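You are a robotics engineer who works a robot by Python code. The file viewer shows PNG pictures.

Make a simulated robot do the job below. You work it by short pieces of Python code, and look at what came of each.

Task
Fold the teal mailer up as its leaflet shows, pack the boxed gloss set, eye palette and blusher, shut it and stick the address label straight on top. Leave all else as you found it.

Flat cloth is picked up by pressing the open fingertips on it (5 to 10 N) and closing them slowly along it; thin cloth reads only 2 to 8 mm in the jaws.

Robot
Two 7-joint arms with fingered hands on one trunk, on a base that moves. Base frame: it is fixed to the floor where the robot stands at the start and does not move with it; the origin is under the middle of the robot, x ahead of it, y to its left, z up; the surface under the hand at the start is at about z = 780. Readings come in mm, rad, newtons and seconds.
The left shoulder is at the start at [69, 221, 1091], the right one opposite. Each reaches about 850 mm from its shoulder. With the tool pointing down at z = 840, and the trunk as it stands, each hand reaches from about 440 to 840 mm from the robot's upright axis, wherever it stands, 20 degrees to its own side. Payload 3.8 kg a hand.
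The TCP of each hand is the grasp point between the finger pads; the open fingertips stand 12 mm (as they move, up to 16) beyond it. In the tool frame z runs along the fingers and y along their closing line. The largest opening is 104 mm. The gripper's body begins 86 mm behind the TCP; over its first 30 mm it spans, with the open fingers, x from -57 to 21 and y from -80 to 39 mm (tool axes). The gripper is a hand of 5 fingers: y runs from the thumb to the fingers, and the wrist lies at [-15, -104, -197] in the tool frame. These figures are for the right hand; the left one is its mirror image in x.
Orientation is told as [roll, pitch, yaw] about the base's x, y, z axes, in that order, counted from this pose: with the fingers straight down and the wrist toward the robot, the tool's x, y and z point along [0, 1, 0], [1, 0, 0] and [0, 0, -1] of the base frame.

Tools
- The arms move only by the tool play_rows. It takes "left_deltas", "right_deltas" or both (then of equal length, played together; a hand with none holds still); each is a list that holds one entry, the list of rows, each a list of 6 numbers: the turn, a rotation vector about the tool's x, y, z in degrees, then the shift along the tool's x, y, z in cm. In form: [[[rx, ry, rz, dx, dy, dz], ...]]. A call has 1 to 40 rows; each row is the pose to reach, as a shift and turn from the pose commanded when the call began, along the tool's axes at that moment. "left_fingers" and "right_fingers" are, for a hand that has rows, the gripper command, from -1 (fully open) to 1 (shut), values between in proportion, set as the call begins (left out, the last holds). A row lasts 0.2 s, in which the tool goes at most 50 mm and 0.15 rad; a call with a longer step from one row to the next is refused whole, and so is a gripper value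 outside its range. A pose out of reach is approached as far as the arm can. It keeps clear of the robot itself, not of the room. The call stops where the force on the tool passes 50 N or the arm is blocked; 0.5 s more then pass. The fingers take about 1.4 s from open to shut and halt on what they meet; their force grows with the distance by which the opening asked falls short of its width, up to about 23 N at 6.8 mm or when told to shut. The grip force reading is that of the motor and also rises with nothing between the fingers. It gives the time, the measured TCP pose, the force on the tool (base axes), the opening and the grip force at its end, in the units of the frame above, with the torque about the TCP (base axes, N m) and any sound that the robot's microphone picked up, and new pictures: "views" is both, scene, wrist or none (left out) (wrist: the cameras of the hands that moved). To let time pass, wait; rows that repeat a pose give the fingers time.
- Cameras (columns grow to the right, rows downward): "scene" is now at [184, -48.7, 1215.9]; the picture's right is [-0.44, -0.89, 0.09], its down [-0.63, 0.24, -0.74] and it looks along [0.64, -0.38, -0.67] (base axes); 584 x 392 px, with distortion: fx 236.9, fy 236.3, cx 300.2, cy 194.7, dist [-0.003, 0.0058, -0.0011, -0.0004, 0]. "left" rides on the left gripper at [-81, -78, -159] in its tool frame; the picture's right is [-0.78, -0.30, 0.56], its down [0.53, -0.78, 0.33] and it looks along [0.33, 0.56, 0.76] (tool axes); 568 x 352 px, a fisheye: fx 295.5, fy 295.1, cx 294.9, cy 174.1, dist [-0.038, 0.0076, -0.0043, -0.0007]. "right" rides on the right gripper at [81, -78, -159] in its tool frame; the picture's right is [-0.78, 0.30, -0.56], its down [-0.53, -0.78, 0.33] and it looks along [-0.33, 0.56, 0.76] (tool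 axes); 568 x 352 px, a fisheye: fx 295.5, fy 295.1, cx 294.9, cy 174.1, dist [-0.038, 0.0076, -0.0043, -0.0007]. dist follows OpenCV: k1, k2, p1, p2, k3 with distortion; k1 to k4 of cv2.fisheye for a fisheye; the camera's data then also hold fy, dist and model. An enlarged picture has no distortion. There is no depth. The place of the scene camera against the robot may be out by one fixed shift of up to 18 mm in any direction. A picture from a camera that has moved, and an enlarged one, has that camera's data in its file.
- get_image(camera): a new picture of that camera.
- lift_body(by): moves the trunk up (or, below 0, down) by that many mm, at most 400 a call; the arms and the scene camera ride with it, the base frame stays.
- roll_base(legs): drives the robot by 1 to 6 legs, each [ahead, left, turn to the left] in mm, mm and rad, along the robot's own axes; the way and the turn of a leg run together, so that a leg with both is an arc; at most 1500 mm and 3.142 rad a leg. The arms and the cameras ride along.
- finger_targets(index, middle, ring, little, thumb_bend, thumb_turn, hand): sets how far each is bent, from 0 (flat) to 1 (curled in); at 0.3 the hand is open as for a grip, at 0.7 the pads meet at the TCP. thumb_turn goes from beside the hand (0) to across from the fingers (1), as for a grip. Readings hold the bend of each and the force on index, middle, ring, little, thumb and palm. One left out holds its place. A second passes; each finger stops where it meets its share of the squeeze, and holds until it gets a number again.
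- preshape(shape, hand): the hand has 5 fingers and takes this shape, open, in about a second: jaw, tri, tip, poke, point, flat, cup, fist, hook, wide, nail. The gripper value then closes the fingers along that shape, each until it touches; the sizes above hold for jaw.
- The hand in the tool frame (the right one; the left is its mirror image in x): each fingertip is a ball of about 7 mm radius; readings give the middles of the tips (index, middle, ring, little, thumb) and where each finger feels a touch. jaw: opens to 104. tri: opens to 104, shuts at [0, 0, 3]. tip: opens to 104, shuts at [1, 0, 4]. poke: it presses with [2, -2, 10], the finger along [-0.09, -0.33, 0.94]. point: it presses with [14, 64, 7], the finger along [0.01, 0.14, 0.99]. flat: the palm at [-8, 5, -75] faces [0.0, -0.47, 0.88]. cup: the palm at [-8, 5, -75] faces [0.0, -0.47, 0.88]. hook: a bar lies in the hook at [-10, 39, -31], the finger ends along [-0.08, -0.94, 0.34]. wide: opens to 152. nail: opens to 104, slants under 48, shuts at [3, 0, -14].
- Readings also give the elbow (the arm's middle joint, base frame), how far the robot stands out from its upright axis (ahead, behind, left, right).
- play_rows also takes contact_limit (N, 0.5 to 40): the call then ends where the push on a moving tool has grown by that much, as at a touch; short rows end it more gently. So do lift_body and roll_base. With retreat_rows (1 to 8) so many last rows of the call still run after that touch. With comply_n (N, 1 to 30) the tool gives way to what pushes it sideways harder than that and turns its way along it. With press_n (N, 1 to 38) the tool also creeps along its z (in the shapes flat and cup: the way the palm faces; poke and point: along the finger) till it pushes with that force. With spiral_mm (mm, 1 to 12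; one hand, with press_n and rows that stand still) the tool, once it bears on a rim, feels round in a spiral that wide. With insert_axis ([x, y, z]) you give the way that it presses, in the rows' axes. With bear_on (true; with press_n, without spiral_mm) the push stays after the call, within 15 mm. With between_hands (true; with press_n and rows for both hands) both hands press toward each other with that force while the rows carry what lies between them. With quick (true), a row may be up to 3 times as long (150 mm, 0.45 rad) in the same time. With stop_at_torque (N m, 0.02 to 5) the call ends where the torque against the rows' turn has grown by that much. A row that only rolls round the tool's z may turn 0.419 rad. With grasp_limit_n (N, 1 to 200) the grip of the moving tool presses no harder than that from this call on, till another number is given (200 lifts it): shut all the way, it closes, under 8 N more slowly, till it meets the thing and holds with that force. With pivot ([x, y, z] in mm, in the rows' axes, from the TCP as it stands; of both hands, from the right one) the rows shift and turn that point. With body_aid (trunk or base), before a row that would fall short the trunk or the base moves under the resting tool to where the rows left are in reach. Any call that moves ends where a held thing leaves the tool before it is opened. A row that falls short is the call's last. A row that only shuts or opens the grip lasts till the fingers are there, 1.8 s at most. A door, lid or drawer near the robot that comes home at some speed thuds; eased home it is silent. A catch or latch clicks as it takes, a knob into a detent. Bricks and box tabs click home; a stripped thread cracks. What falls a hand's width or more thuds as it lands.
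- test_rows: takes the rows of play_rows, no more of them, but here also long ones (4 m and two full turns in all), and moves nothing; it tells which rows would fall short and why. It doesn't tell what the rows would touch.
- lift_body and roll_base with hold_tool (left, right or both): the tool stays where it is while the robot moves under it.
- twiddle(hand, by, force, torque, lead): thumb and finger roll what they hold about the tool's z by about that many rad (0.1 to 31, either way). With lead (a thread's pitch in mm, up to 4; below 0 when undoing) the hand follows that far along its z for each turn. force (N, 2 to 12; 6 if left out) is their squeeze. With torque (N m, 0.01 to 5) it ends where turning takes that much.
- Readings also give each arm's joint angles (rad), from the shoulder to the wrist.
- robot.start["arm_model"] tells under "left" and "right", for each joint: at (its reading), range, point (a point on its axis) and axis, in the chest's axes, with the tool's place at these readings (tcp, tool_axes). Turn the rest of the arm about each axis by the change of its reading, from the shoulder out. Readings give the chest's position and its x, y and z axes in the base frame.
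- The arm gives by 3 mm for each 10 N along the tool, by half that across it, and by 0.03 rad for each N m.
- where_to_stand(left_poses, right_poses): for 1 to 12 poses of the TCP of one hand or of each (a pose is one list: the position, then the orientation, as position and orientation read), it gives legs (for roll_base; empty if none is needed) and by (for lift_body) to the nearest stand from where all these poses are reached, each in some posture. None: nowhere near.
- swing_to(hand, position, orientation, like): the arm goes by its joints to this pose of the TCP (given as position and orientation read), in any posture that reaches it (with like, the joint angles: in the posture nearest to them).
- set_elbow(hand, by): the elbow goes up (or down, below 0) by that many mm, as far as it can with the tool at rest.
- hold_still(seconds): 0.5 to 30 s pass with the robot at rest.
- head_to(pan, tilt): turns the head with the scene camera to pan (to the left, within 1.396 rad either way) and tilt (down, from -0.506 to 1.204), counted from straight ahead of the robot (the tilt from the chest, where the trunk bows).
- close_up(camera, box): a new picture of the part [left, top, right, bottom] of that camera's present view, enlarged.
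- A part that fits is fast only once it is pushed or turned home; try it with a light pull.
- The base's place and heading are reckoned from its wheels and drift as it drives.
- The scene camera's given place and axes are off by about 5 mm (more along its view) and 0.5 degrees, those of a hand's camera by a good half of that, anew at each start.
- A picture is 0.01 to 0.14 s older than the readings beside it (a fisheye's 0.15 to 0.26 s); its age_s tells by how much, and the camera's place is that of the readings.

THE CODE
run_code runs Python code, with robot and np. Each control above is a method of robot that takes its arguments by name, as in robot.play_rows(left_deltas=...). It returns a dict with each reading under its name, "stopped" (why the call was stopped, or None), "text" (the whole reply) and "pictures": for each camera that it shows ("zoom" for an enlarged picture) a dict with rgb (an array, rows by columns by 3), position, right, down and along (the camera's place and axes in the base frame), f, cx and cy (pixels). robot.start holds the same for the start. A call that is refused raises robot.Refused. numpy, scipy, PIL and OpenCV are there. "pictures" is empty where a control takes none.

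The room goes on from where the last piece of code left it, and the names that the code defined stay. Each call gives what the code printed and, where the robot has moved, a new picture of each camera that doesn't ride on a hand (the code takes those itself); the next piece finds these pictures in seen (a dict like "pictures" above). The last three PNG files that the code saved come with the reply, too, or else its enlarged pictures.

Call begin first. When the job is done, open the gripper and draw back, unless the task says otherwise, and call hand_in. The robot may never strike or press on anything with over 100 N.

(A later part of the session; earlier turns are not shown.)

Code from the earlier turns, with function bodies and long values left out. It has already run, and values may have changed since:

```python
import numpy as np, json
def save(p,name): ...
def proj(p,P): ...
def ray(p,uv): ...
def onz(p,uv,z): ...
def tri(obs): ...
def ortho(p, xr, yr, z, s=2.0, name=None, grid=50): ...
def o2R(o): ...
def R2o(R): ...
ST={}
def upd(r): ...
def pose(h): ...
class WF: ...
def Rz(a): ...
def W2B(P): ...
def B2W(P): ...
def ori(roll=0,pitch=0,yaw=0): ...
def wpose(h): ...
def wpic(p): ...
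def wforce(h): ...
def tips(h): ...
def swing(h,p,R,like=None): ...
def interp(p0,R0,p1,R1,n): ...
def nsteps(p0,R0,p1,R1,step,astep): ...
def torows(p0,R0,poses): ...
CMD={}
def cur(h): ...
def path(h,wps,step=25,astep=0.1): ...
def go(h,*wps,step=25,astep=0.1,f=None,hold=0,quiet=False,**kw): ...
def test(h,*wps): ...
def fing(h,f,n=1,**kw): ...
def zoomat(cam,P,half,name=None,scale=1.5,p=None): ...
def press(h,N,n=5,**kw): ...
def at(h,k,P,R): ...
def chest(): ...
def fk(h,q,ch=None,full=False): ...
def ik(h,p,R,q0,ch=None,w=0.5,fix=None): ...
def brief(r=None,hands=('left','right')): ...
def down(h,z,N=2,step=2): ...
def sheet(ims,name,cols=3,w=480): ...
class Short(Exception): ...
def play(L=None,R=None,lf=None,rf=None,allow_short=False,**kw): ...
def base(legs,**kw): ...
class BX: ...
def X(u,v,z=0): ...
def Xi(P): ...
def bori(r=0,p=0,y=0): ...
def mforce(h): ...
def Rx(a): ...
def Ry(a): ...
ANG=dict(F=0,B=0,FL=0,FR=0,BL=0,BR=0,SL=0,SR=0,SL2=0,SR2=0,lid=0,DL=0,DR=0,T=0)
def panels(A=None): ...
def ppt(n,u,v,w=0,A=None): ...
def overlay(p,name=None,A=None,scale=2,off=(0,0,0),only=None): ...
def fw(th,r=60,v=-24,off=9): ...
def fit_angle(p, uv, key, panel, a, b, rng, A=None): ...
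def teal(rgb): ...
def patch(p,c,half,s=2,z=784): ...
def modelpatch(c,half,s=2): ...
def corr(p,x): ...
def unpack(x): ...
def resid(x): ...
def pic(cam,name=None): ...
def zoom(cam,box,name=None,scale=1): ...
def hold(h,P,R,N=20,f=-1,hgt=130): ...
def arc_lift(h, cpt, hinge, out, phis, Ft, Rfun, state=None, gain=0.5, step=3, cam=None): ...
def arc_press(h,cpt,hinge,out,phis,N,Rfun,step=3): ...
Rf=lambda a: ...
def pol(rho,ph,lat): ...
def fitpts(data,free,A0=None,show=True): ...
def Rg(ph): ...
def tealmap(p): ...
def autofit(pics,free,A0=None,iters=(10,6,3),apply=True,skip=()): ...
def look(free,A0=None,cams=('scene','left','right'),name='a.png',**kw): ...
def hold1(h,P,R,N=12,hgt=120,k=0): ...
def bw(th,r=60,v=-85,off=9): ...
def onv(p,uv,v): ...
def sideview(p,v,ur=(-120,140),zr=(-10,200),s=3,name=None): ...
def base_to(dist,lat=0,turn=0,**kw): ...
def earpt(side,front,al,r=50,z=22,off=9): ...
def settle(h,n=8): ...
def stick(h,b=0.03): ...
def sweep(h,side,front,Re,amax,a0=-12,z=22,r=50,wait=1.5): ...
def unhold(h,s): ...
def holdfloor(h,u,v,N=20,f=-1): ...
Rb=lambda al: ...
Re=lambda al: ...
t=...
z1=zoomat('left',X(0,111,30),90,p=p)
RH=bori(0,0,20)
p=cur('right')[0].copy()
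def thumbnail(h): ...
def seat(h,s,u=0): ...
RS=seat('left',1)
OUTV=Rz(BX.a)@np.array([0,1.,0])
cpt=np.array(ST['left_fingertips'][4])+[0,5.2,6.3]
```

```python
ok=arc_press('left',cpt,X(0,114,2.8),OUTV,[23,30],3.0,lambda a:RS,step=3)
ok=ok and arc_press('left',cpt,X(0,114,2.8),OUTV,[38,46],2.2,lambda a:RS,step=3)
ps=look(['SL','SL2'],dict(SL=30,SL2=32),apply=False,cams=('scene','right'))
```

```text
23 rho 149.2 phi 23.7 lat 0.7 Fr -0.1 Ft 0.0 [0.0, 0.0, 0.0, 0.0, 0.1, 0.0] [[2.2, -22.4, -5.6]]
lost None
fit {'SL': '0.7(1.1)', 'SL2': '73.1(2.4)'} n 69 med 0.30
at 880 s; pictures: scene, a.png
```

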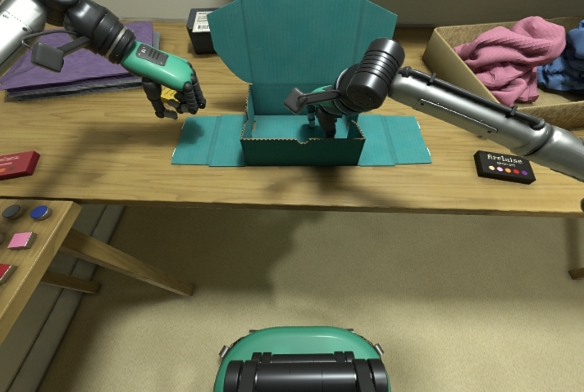

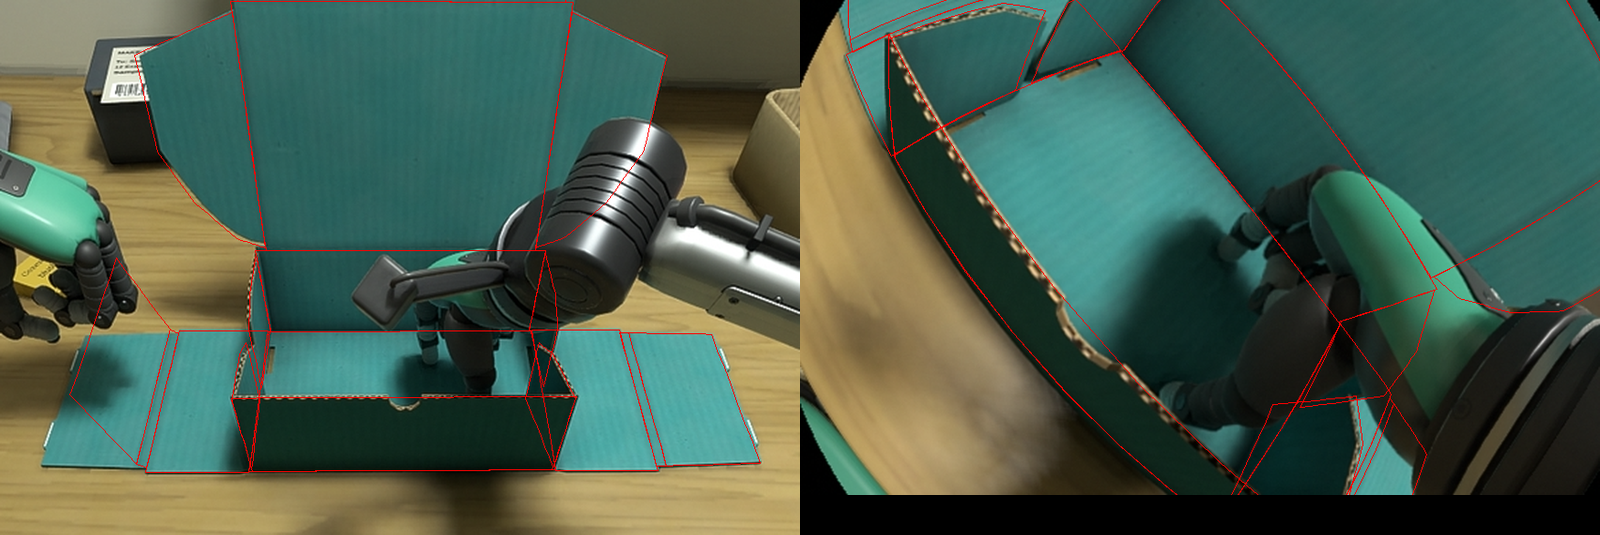

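```python
def arc_pos(h,cpt,hinge,out,pts,R,step=3):
    up=np.array([0,0,1.]); ax=np.cross(out,up); p0,R0=cur(h); lat=(p0+R0@cpt-hinge)@ax
    for ph,rho in pts:
        e=out*np.cos(np.radians(ph))+up*np.sin(np.radians(ph))
        go(h,(hinge+rho*e+lat*ax-R@cpt,R),step=step,hold=2,quiet=True)
        F=mforce(h); print(ph,rho,'Fr %.1f Ft %.1f'%(F@e,-F@np.cross(ax,e)),ST[h+'_finger forces'][4],ST[h+'_touch'][4],ST[h+'_fingertips'][4])
        if max(ST[h+'_finger forces'])<0.5: print('lost'); return False
    return True
CMD.pop('left',None)
RS=seat('left',1)
cpt=np.array([-2.2,-22,-9.2])
ok=arc_press('left',cpt,X(0,114,2.8),OUTV,[2.5,6,11,15],6,lambda a:RS,step=2.5)
if ok: ok=arc_pos('left',cpt,X(0,114,2.8),OUTV,[(19,150.5),(23,148),(28,146),(34,144.5),(41,143.5),(48,143)],RS)
ps=look([],dict(SL=27,SL2=42),cams=('scene','right'))
```

```text
t=884 stop=stopped in row 6 (left hand): the force on the tool changed by as much as was asked; the commanded pose now li
 left p=[-60.9 337.6 772.8] o=[  0.1  -0.1 -86.8] F=[ 0.2 -0.5  1.2] open=17.4 ff=[0.0, 0.2, 0.1, 0.1, 0.7, 0.0]
4 [ -1.6 284.8   7.2] [0.01 0.19 0.01]
7 [-1.000e-01  2.812e+02  8.600e+00] [-0.03  0.64  1.48]
9 [2.000e-01 2.796e+02 7.300e+00] [ 0.09 -0.16  0.22]
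11 [ -1.  276.7   6.2] [0.12 0.09 0.12]
13 [ -0.9 277.1   7.5] [0.13 2.61 2.12]
15 [ -1.  275.4   7.2] [0.94 4.65 2.33]
2.5 rho 156.1 phi 2.2 lat -1.6 Fr 5.2 Ft 0.3 [0.0, 0.0, 0.1, 0.0, 5.2, 0.0] [[1.7, -22.2, -7.0]]
6 rho 155.3 phi 5.3 lat -1.1 Fr 5.4 Ft 0.7 [0.1, 0.0, 0.0, 0.0, 5.8, 0.0] [[1.8, -23.0, -6.2]]
11 rho 154.9 phi 11.4 lat -0.1 Fr 5.4 Ft 0.1 [0.0, 0.1, 0.0, 0.1, 4.9, 0.1] [[1.3, -22.7, -5.9]]
15 rho 154.8 phi 15.3 lat -1.0 Fr 4.9 Ft 0.3 [0.0, 0.1, 0.0, 0.1, 4.7, 0.1] [[1.9, -21.4, -5.5]]
19 150.5 Fr 4.9 Ft -0.0 4.5 [2.5, -22.1, -6.0] [-2.5, -27.9, -13.9]
23 148 Fr -0.4 Ft -0.4 0.1 [2.5, -22.1, -6.0] [-1.8, -26.4, -15.9]
lost
at 900 s; pictures: scene, a.png
```

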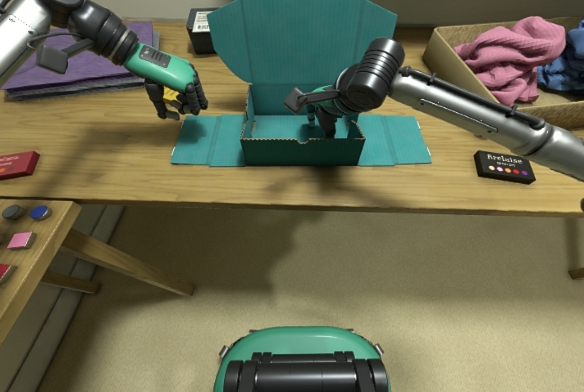

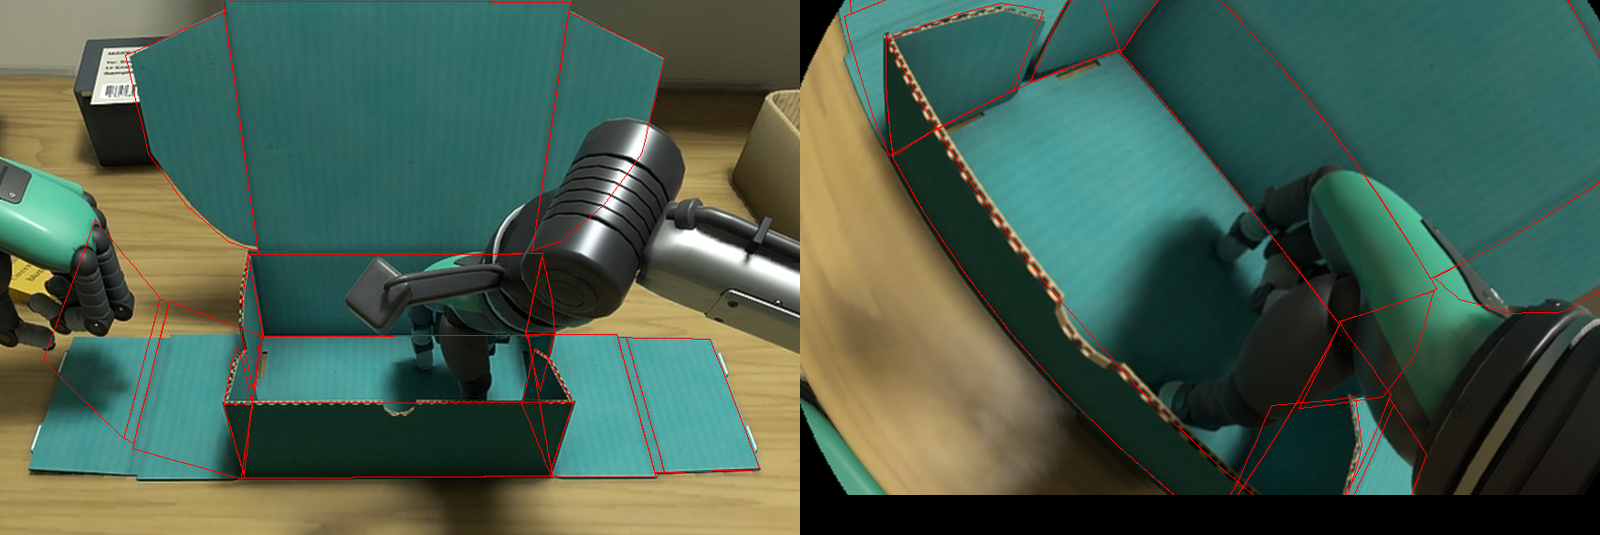

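```python
def arc_pos(h,cpt,hinge,out,pts,Rfun,step=3):
    up=np.array([0,0,1.]); ax=np.cross(out,up); p0,R0=cur(h); lat=(p0+R0@cpt-hinge)@ax
    for ph,rho in pts:
        e=out*np.cos(np.radians(ph))+up*np.sin(np.radians(ph)); R=Rfun(ph)
        go(h,(hinge+rho*e+lat*ax-R@cpt,R),step=step,astep=0.025,hold=2,quiet=True)
        F=mforce(h); print(ph,rho,'Fr %.1f Ft %.1f'%(F@e,-F@np.cross(ax,e)),ST[h+'_finger forces'][4],ST[h+'_touch'][4],ST[h+'_fingertips'][4])
        if max(ST[h+'_finger forces'])<0.5: print('lost'); return False
    return True
CMD.pop('left',None)
RS=seat('left',1)
Rp=lambda a: bori(0,max(0,0.75*(a-4)),-88)
ok=arc_press('left',cpt,X(0,114,2.8),OUTV,[2.5,6,11,15],6,Rp,step=2.5)
if ok: ok=arc_pos('left',cpt,X(0,114,2.8),OUTV,[(19,150.5),(23,147.5),(28,145),(34,143),(41,141.5),(48,141)],Rp)
ps=look([],dict(SL=27,SL2=42),cams=('scene','right'))
```

```text
t=904 stop=stopped in row 6 (left hand): the force on the tool changed by as much as was asked; the commanded pose now li
 left p=[-60.5 336.3 772.2] o=[ -0.2  -0.1 -86.4] F=[0.2 0.5 1.1] open=17.2 ff=[0.0, 0.0, 0.0, 0.0, 0.4, 0.0]
4 [ -0.5 284.    8. ] [ 0.26 -0.39 -0.16]
7 [ -1.  281.3   7.8] [-0.18  0.12  0.61]
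9 [ -0.9 279.4   7.7] [-0.23  0.24 -0.16]
11 [-2.000e-01  2.761e+02  7.800e+00] [-0.26  0.67  0.24]
13 [ -1.3 276.    7.2] [0.28 2.64 0.67]
15 [ -1.4 275.9   5.9] [0.52 4.25 0.91]
2.5 rho 154.6 phi 2.1 lat -1.3 Fr 5.0 Ft -0.0 [0.0, 0.0, 0.0, 0.0, 8.1, 0.1] [[-4.0, -23.4, -8.7]]
6 rho 153.9 phi 6.1 lat -0.5 Fr 4.6 Ft -0.2 [0.0, 0.0, 0.0, 0.0, 6.3, 0.0] [[-4.2, -23.2, -9.1]]
11 rho 151.9 phi 11.0 lat -1.4 Fr 4.8 Ft -0.5 [0.0, 0.0, 0.0, 0.1, 6.3, 0.0] [[-4.0, -22.9, -9.6]]
15 rho 149.3 phi 15.5 lat -0.7 Fr 4.4 Ft 0.4 [0.1, 0.1, 0.0, 0.0, 6.3, 0.0] [[-4.1, -22.3, -9.1]]
19 150.5 Fr 2.4 Ft 0.6 4.7 [-4.3, -21.5, -9.4] [-2.1, -26.7, -13.7]
23 147.5 Fr 2.8 Ft -0.1 4.2 [-4.0, -21.5, -9.4] [-2.1, -26.7, -13.7]
28 145 Fr 3.1 Ft 0.4 3.9 [-5.4, -22.0, -8.8] [-2.1, -26.7, -13.7]
34 143 Fr 1.7 Ft 0.8 3.0 [-4.0, -21.5, -9.3] [-2.1, -26.7, -13.7]
41 141.5 Fr 1.2 Ft 1.2 2.6 [-5.9, -22.1, -8.0] [-2.1, -26.7, -13.7]
48 141 Fr 0.3 Ft 1.2 1.5 [-7.5, -22.0, -8.1] [-2.1, -26.7, -13.7]
at 927 s; pictures: scene, a.png
```

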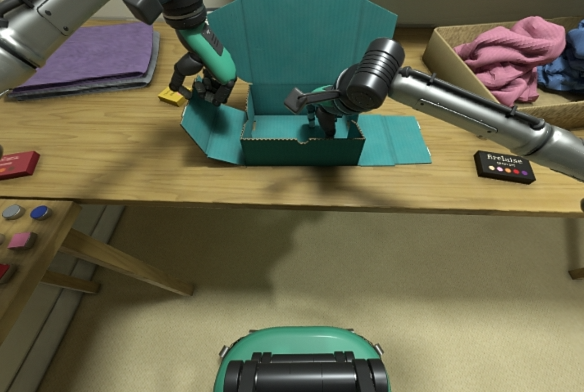

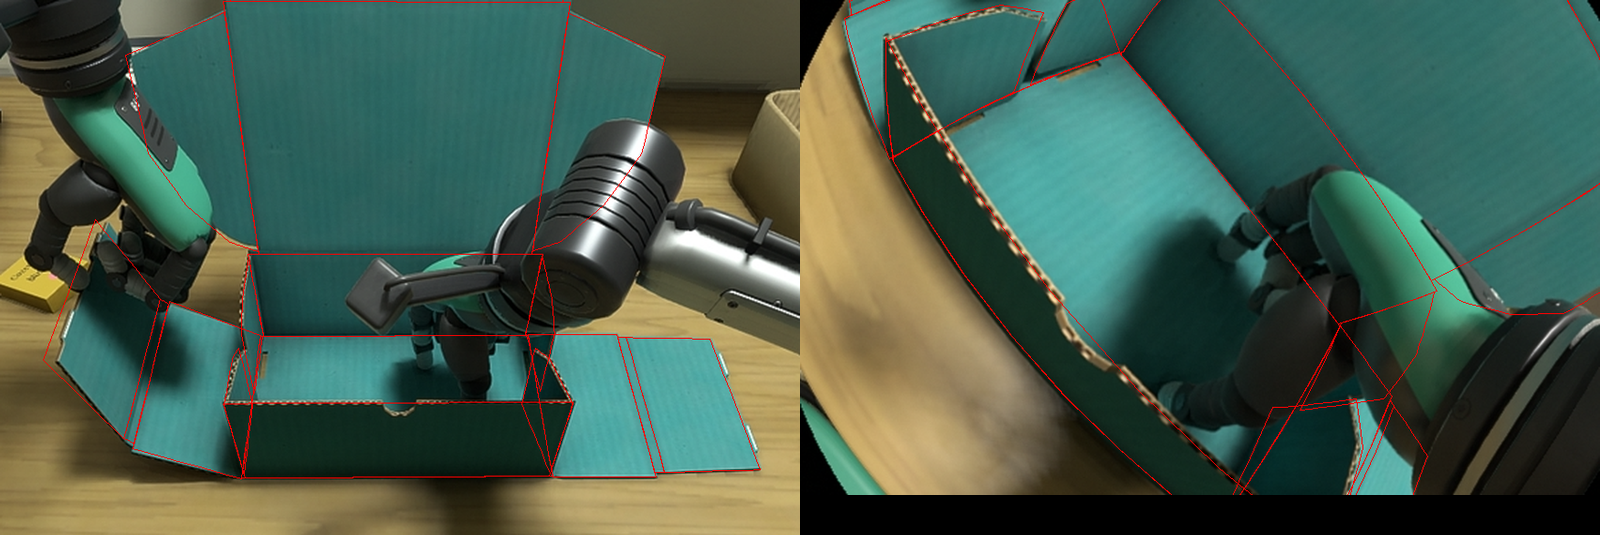

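```python
Rp2=lambda a: bori(0,np.interp(a,[48,90],[33,12]),-88)
ok=arc_pos('left',cpt,X(0,114,2.8),OUTV,[(54,139.5),(61,138.5),(69,138),(77,138),(85,138)],Rp2,step=4)
ps=look([],dict(SL=60,SL2=52),cams=('scene','right'))
```

```text
54 139.5 Fr 1.3 Ft 0.8 2.0 [-3.6, -21.6, -8.3] [-2.1, -26.7, -13.7]
61 138.5 Fr 0.3 Ft 0.9 0.9 [1.6, -21.5, -7.5] [-2.9, -26.4, -15.1]
69 138 Fr 0.6 Ft 0.5 1.0 [2.1, -21.5, -7.1] [-2.9, -26.4, -15.1]
77 138 Fr 0.1 Ft 0.5 0.1 [2.1, -21.5, -7.1] [-1.6, -26.4, -15.0]
lost
at 934 s; pictures: scene, a.png
```

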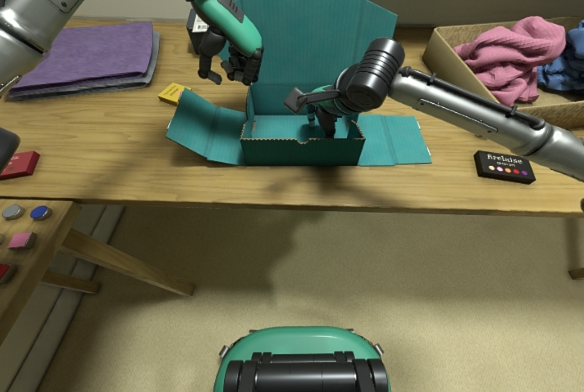

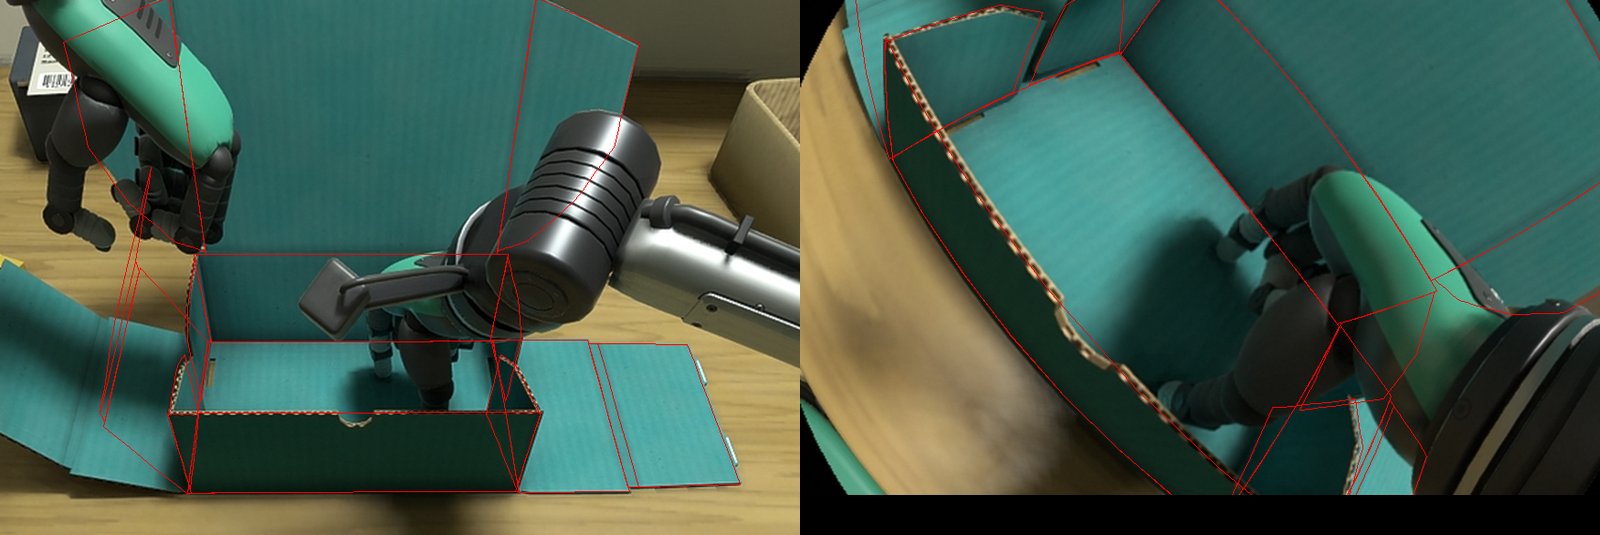

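```python
CMD.pop('left',None)
go('left',wpose('left')[0]+[0,0,30],(X(-10,330,170),bori(0,5,-88)),quiet=True)
stick('left')
HZ=2.8
ps=look(['u','v','a','SL','SL2'],dict(SL=18,SL2=25),name='b.png',iters=(14,8,5,3))
def sidept(s,th,ga,r2,off=10,u=0):
    n='L' if s>0 else 'R'
    return ppt('I'+n,u,s*(197.5+r2),-off,{'S'+n:th,'S'+n+'2':ga})
def stickpath(h,s,seq,u=-8):
    return [at(h,0,sidept(s,th,ga,r2,u=u),bori(0,pt,-88*s)) for th,ga,r2,pt in seq]
seqA=[(20,25,25,5),(30,27,22,5),(45,28,22,5),(60,30,22,5),(75,30,25,5),(86,32,30,5),(91,38,35,5)]
seqB=[(91,50,42,8),(91,65,46,12),(91,80,48,17),(91,95,48,22),(91,110,48,27)]
print([np.round(Xi(sidept(1,*q[:3]))) for q in seqA+seqB])
pre=[at('left',0,X(-8,290,110),bori(0,5,-88)),at('left',0,X(-8,275,34),bori(0,5,-88))]
t=test('left',*pre,*stickpath('left',1,seqA+seqB))
```

```text
stick [-11.0, 92.9, -21.6]
fit {'u': '-50.5(0.3)', 'v': '74.2(0.6)', 'a': '2.8(0.1)', 'SL': '16.9(0.7)', 'SL2': '27.5(1.5)'} n 166 med 0.59
[array([  0., 216.,  43.]), array([  0., 206.,  59.]), array([  0., 188.,  81.]), array([  0., 164.,  98.]), array([  0., 137., 110.]), array([ -0., 112., 117.]), array([ -0.,  96., 119.]), array([  0.,  83., 120.]), array([  0.,  71., 113.]), array([ -0.,  62., 102.]), array([ 0., 58., 89.]), array([ 0., 58., 75.])]
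every row is in reach
left fingertips at the last pose, as now bent (base frame): [[627.0, -97.0, 855.0], [660.0, -29.0, 933.0], [675.0, -30.0, 939.0], [686.0, -35.0, 943.0], [629.0, -44.0, 888.0]]
at 940 s; pictures: scene, b.png
```

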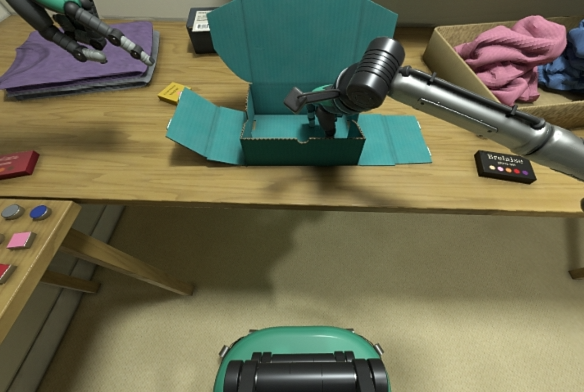

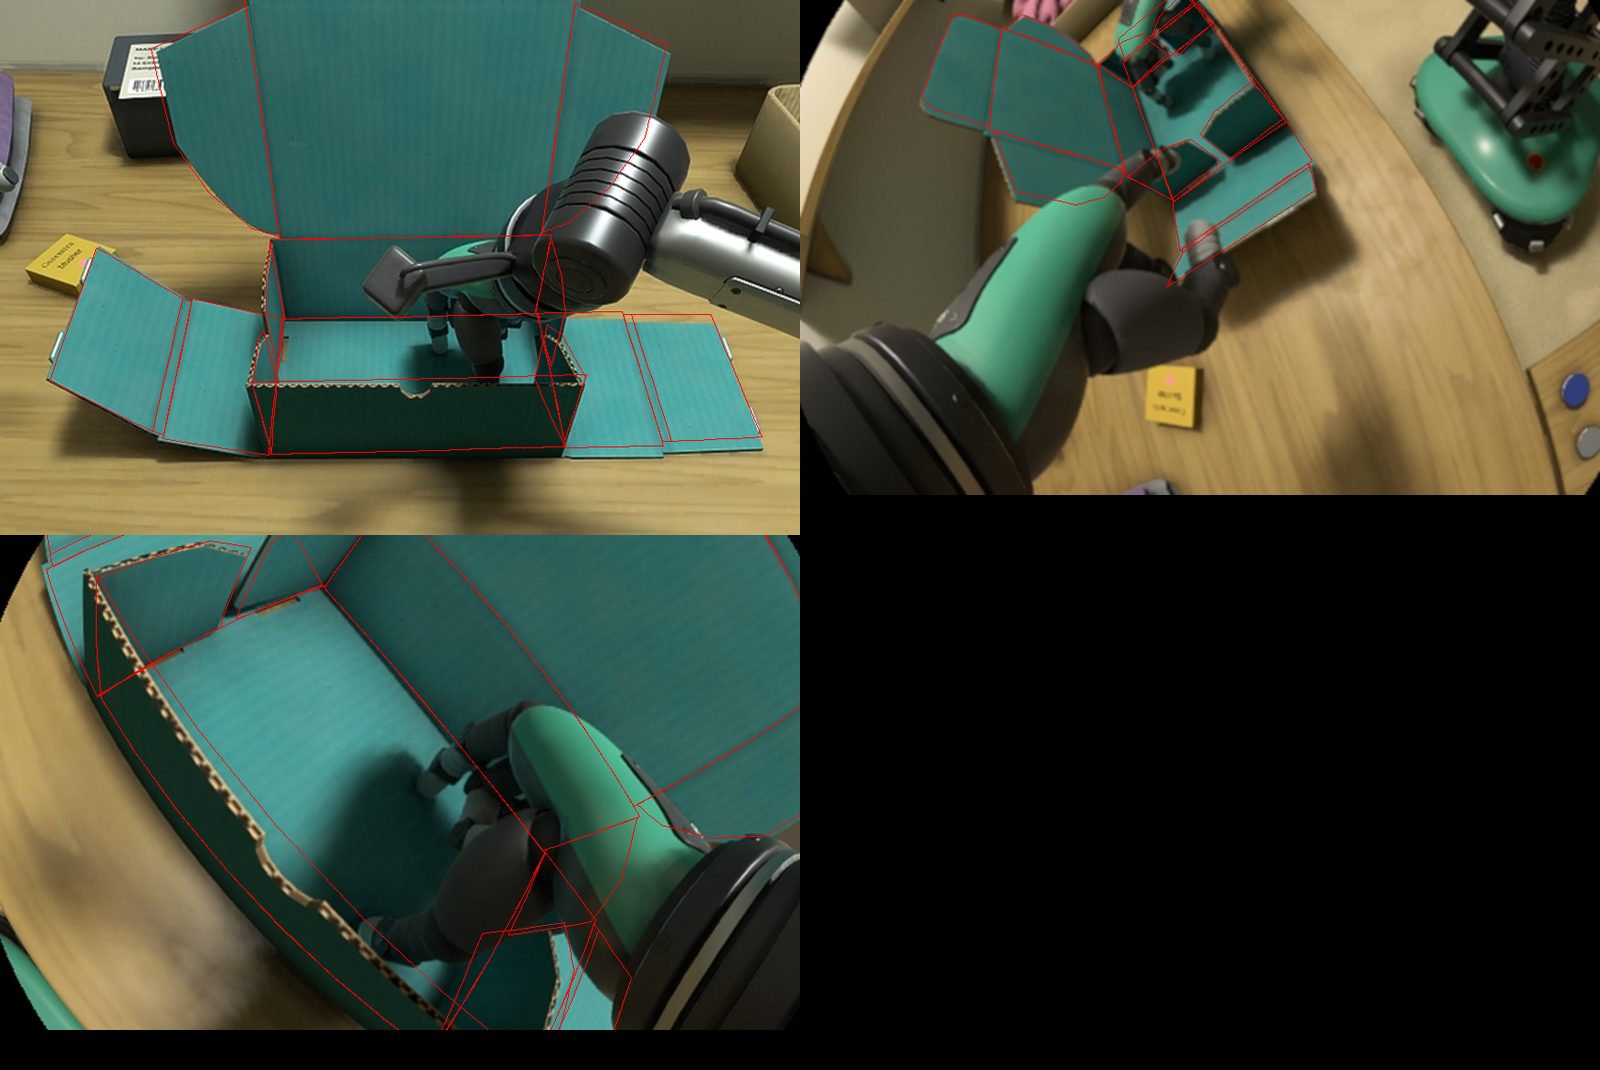

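```python
BX.u,BX.v,BX.a=-56.4,75.6,np.radians(1.3)
pre=[at('left',0,X(-8,300,110),bori(0,5,-88)),at('left',0,X(-8,285,36),bori(0,5,-88))]
go('left',*pre,step=15,quiet=True)
for q in seqA:
    go('left',*stickpath('left',1,[q]),step=5,hold=2,quiet=True); print(q,np.round(Xi(tips('left')[0])),mforce('left'),ST['left_finger forces'])
ps=look([],dict(SL=90,SL2=38))
```

```text
(20, 25, 25, 5) [-10. 216.  44.] [ 0.2   0.24 -0.45] [0.0, 0.0, 0.1, 0.0, 0.0, 0.1]
(30, 27, 22, 5) [ -9. 203.  61.] [ 0.2   0.57 -0.38] [0.6, 0.1, 0.0, 0.1, 0.0, 0.1]
(45, 28, 22, 5) [ -2. 187.  82.] [ 0.05  0.83 -0.36] [1.2, 0.1, 0.0, 0.1, 0.0, 0.1]
(60, 30, 22, 5) [-15. 160. 100.] [0.07 1.02 0.32] [1.3, 0.0, 0.0, 0.0, 0.1, 0.0]
(75, 30, 25, 5) [-19. 149. 101.] [0.22 1.07 0.61] [1.2, 0.0, 0.1, 0.0, 0.1, 0.0]
(86, 32, 30, 5) [  3. 113. 118.] [0.32 0.62 0.65] [0.9, 0.0, 0.0, 0.0, 0.0, 0.0]
(91, 38, 35, 5) [-15.  88. 128.] [0.17 0.3  0.4 ] [0.8, 0.0, 0.0, 0.0, 0.0, 0.0]
at 959 s; pictures: scene, a.png
```

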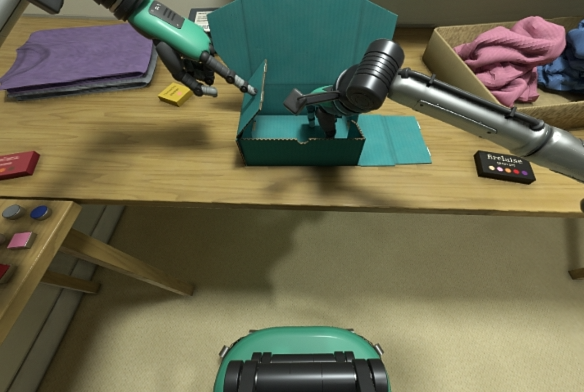

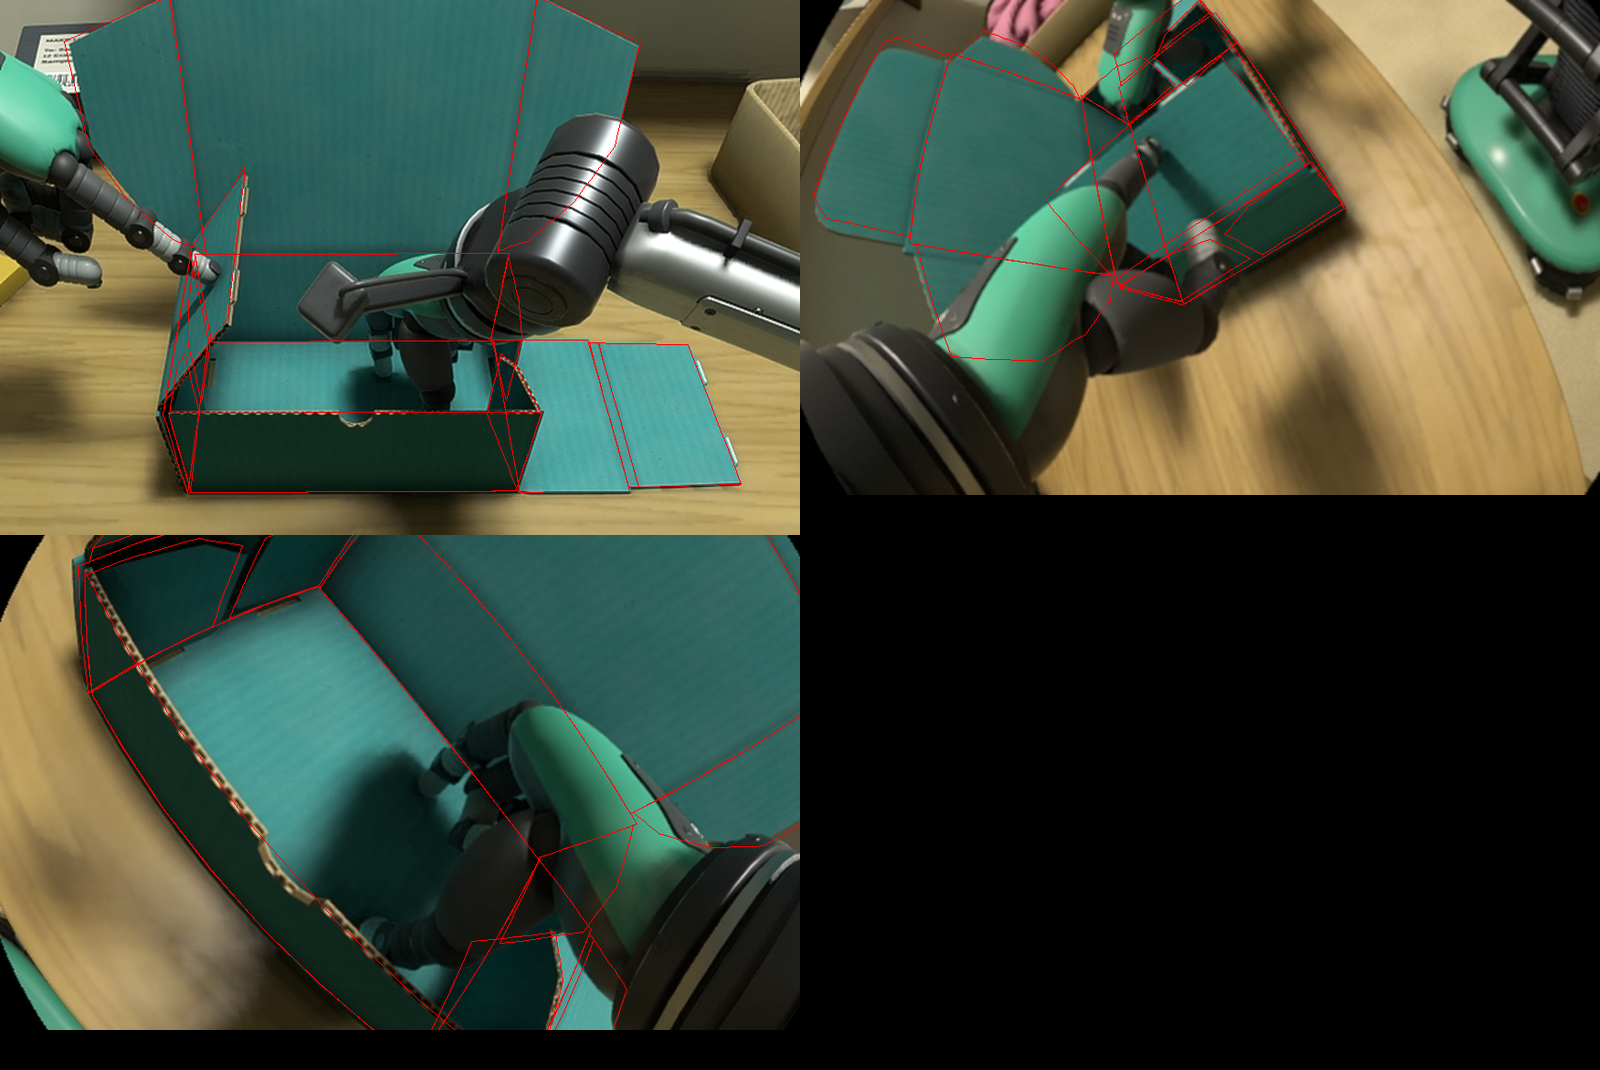

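```python
def stickpath(h,s,seq,u=-8):
    tip=np.array([-11.*s,94,-22.5]); out=[]
    for th,ga,r2,pt in seq:
        R=bori(0,pt,-88*s); out.append((sidept(s,th,ga,r2,u=u)-R@tip,R))
    return out
for q in seqB:
    go('left',*stickpath('left',1,[q]),step=4,astep=0.04,hold=2,quiet=True); print(q,np.round(Xi(tips('left')[0])),mforce('left'),ST['left_finger forces'])
    if np.linalg.norm(mforce('left'))>7: break
ps=look([],dict(SL=90,SL2=108))
```

```text
(91, 50, 42, 8) [-16.  93. 113.] [0.49 0.68 1.1 ] [1.4, 0.0, 0.0, 0.0, 0.0, 0.1]
(91, 65, 46, 12) [ -6.  74. 110.] [-0.2   0.47  1.69] [1.3, 0.1, 0.0, 0.0, 0.0, 0.1]
(91, 80, 48, 17) [ -6.  61. 101.] [-0.52  0.87  1.89] [1.4, 0.0, 0.0, 0.1, 0.0, 0.0]
(91, 95, 48, 22) [-14.  64.  86.] [ 0.1  -0.77  2.18] [1.7, 0.1, 0.0, 0.0, 0.0, 0.0]
(91, 110, 48, 27) [-12.  54.  77.] [ 0.46 -0.44  1.63] [1.1, 0.0, 0.1, 0.0, 0.1, 0.0]
at 968 s; pictures: scene, a.png
```

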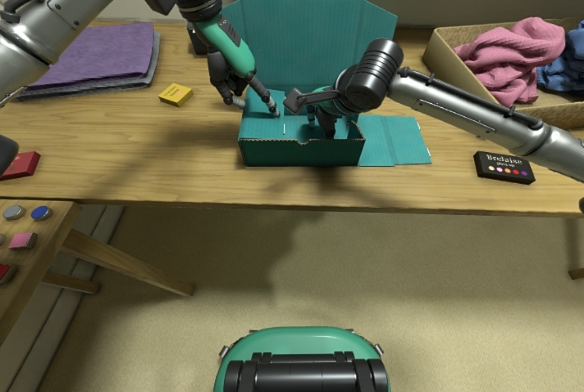

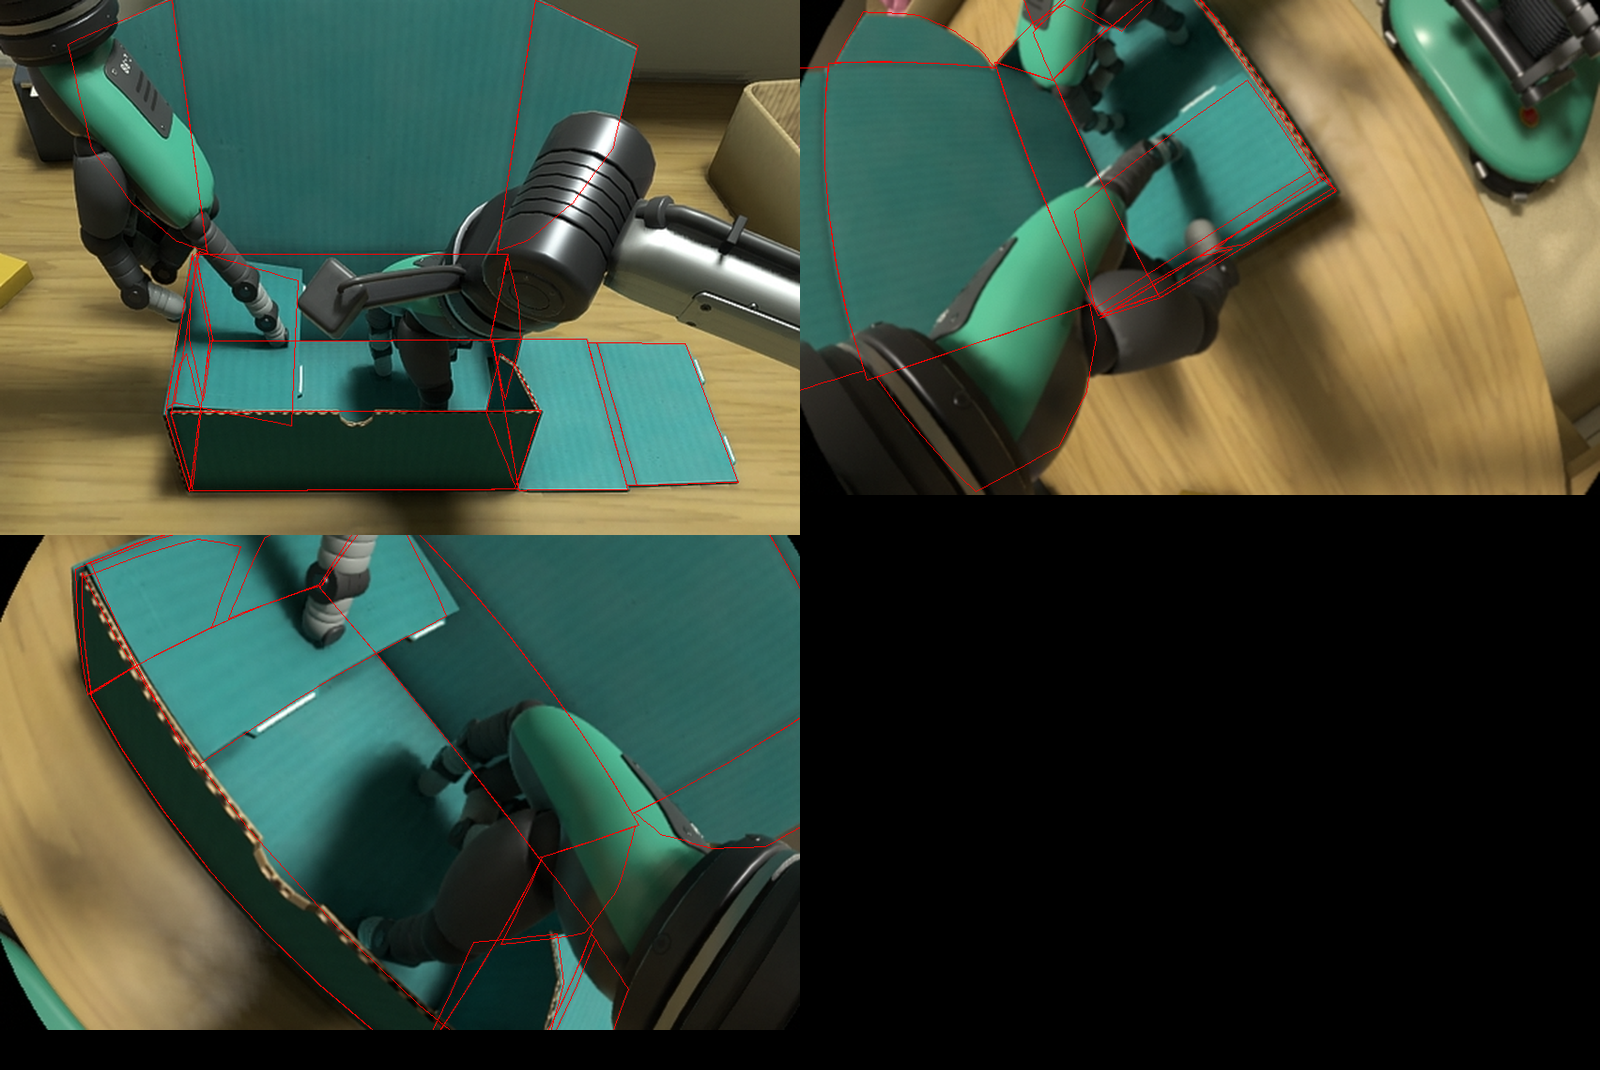

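```python
upd(robot.hold_still(seconds=1.5))
go('left',*stickpath('left',1,[(91,90,48,22),(88,70,48,17),(75,62,48,15),(60,60,48,12),(48,58,48,12)]),step=8,quiet=True); print(ST['left_finger forces'])
go('left',cur('left')[0]+Rz(BX.a)@np.array([0,30,60]),quiet=True)
upd(robot.preshape(shape='jaw',hand='left')); settle('left')
for f in(-0.5,0,0.3,0.6,-1):
    fing('left',f,3); settle('left'); print(f,ST['left_opening'],ST['left_fingertips'])
ps=look(['SL','SL2'],dict(SL=58,SL2=65),iters=(14,8,5,3))
```

```text
[0.1, 0.0, 0.0, 0.0, 0.0, 0.0]
-0.5 77.4 [[-6.8, 45.9, 3.7], [11.1, 45.3, 4.1], [27.4, 45.3, -0.8], [41.3, 47.9, -15.6], [-0.2, -47.4, 2.7]]
0 51.8 [[-5.6, 33.5, 3.6], [10.7, 32.8, 4.5], [27.3, 33.4, 0.1], [42.5, 35.8, -12.7], [-0.2, -34.4, 3.6]]
0.3 37.4 [[-6.2, 25.4, 4.3], [11.6, 25.7, 4.2], [27.2, 25.9, -0.6], [43.7, 28.2, -10.8], [-0.5, -26.1, 3.0]]
0.6 18.6 [[-6.3, 16.8, 4.8], [11.5, 18.0, 3.7], [26.4, 18.6, 0.8], [43.2, 20.4, -12.3], [-0.6, -18.0, 2.5]]
-1 98.8 [[-6.4, 57.8, 3.0], [11.3, 57.3, 3.5], [27.0, 58.4, 0.4], [43.1, 56.6, -19.3], [0.2, -59.0, 1.8]]
fit {'SL': '68.2(0.3)', 'SL2': '86.4(7.5)'} n 136 med 0.33
at 992 s; pictures: scene, a.png
```

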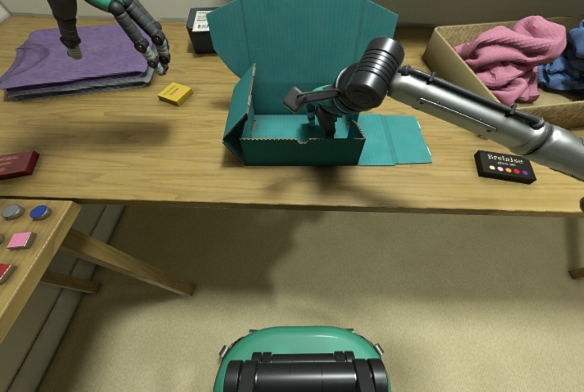

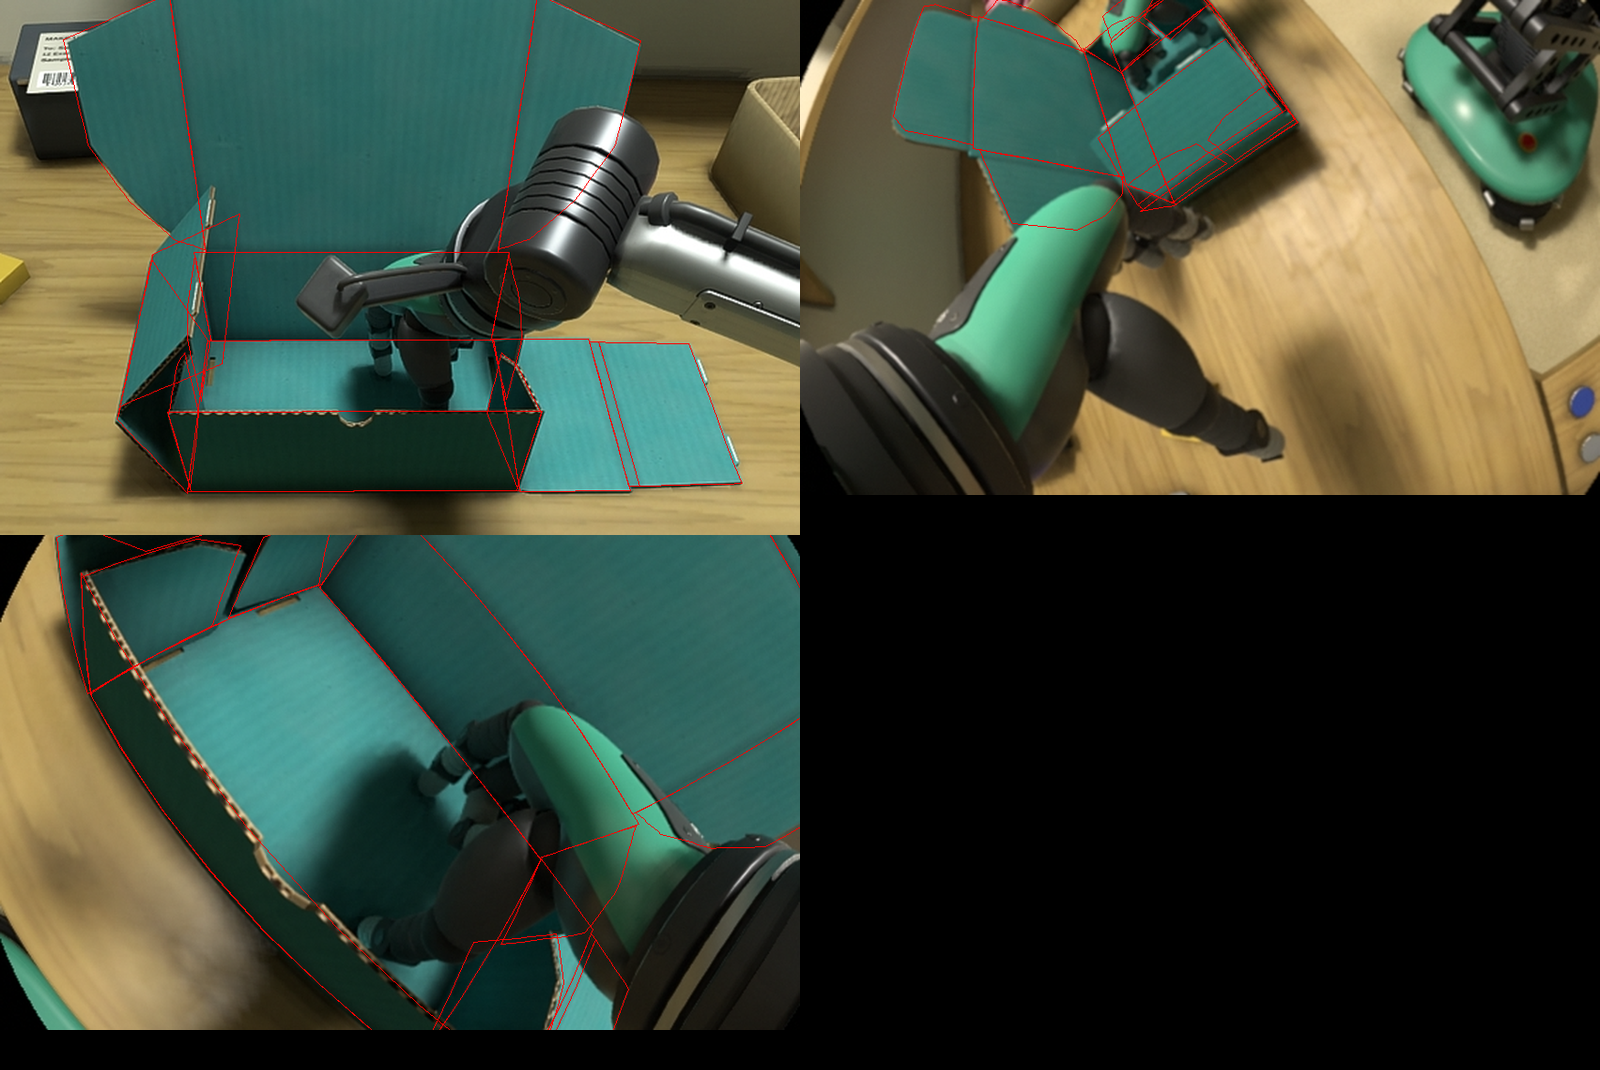

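```python
def jawpose(s,th,ga,r2,zt=None,pitch=None,u=-10,dist=72):
    F=Xi(sidept(s,th,ga,r2,u=u)); Fs=114-s*F[1]; Fz=F[2]
    if zt is not None:
        Ts,Tz=-9.5,zt; dist=np.hypot(Fs-Ts,Fz-Tz); pitch=-np.degrees(np.arctan2(Fz-Tz,Fs-Ts))
    R=bori(0,pitch,-90*s)
    return (X(*F)-R@np.array([0,dist/2,3.5]),R),1-(dist-14)/52,round(pitch)
def roll_side(h,s,start=(66,58)):
    P0,f0,_=jawpose(s,start[0],start[1],48,pitch=-25)
    out=Rz(BX.a)@np.array([0,s,0.])
    go(h,(P0[0]+out*30+[0,0,35],P0[1]),f=f0,hold=3,quiet=True,grasp_limit_n=14)
    seq=[jawpose(s,a,b,48,pitch=-25)[0] for a,b in[start,(78,64),(88,70),(90,80)]]
    go(h,*seq,step=5,hold=2,quiet=True); print(mforce(h),ST[h+'_finger forces'])
    last=f0
    for ga,r2,zt in[(92,48,62),(107,48,62),(122,48,58),(136,48,52),(150,49,44),(163,50,37)]:
        P,f,pt=jawpose(s,90,ga,r2,zt=zt)
        if abs(f-last)<0.065: f=last
        r=go(h,P,step=2.5,astep=0.03,hold=3,f=f,quiet=True); last=f
        print(ga,pt,round(f,2),np.round(Xi(tips(h)[[0,4]])).tolist(),mforce(h),ST[h+'_finger forces'],[l for l in r['text'].split('\n') if 'sound' in l or 'click' in l])
        if r['stopped'] or np.linalg.norm(mforce(h))>12: break
roll_side('left',1)
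ps=look([],dict(SL=90,SL2=163))
```

```text
[-0.38  0.15  0.61] [0.0, 0.6, 0.1, 0.0, 0.0, 0.0]
92 -26 -0.12 [[-18.0, 60.0, 92.0], [-12.0, 126.0, 62.0]] [0.13 0.29 1.05] [0.1, 0.9, 0.0, 0.0, 0.2, 0.0] []
107 -15 -0.01 [[-16.0, 60.0, 79.0], [-11.0, 123.0, 63.0]] [-0.36  2.5   2.05] [0.1, 1.4, 0.1, 0.1, 1.7, 0.0] []
122 -7 0.07 [[-16.0, 60.0, 66.0], [-10.0, 123.0, 59.0]] [-0.    0.33  2.72] [0.0, 1.8, 0.0, 0.0, 0.8, 0.0] []
136 -2 0.17 [[-18.0, 67.0, 55.0], [-13.0, 124.0, 53.0]] [0.36 1.78 3.49] [0.2, 1.6, 0.0, 0.0, 1.9, 0.0] []
150 1 0.31 [[-17.0, 74.0, 44.0], [-11.0, 125.0, 46.0]] [-0.16  3.53  4.11] [1.2, 0.5, 0.0, 0.0, 1.9, 0.0] []
163 3 0.48 [[-17.0, 84.0, 36.0], [-12.0, 123.0, 40.0]] [0.62 5.2  4.84] [0.8, 0.0, 0.6, 0.0, 2.9, 0.1] []
at 1011 s; pictures: scene, a.png
```

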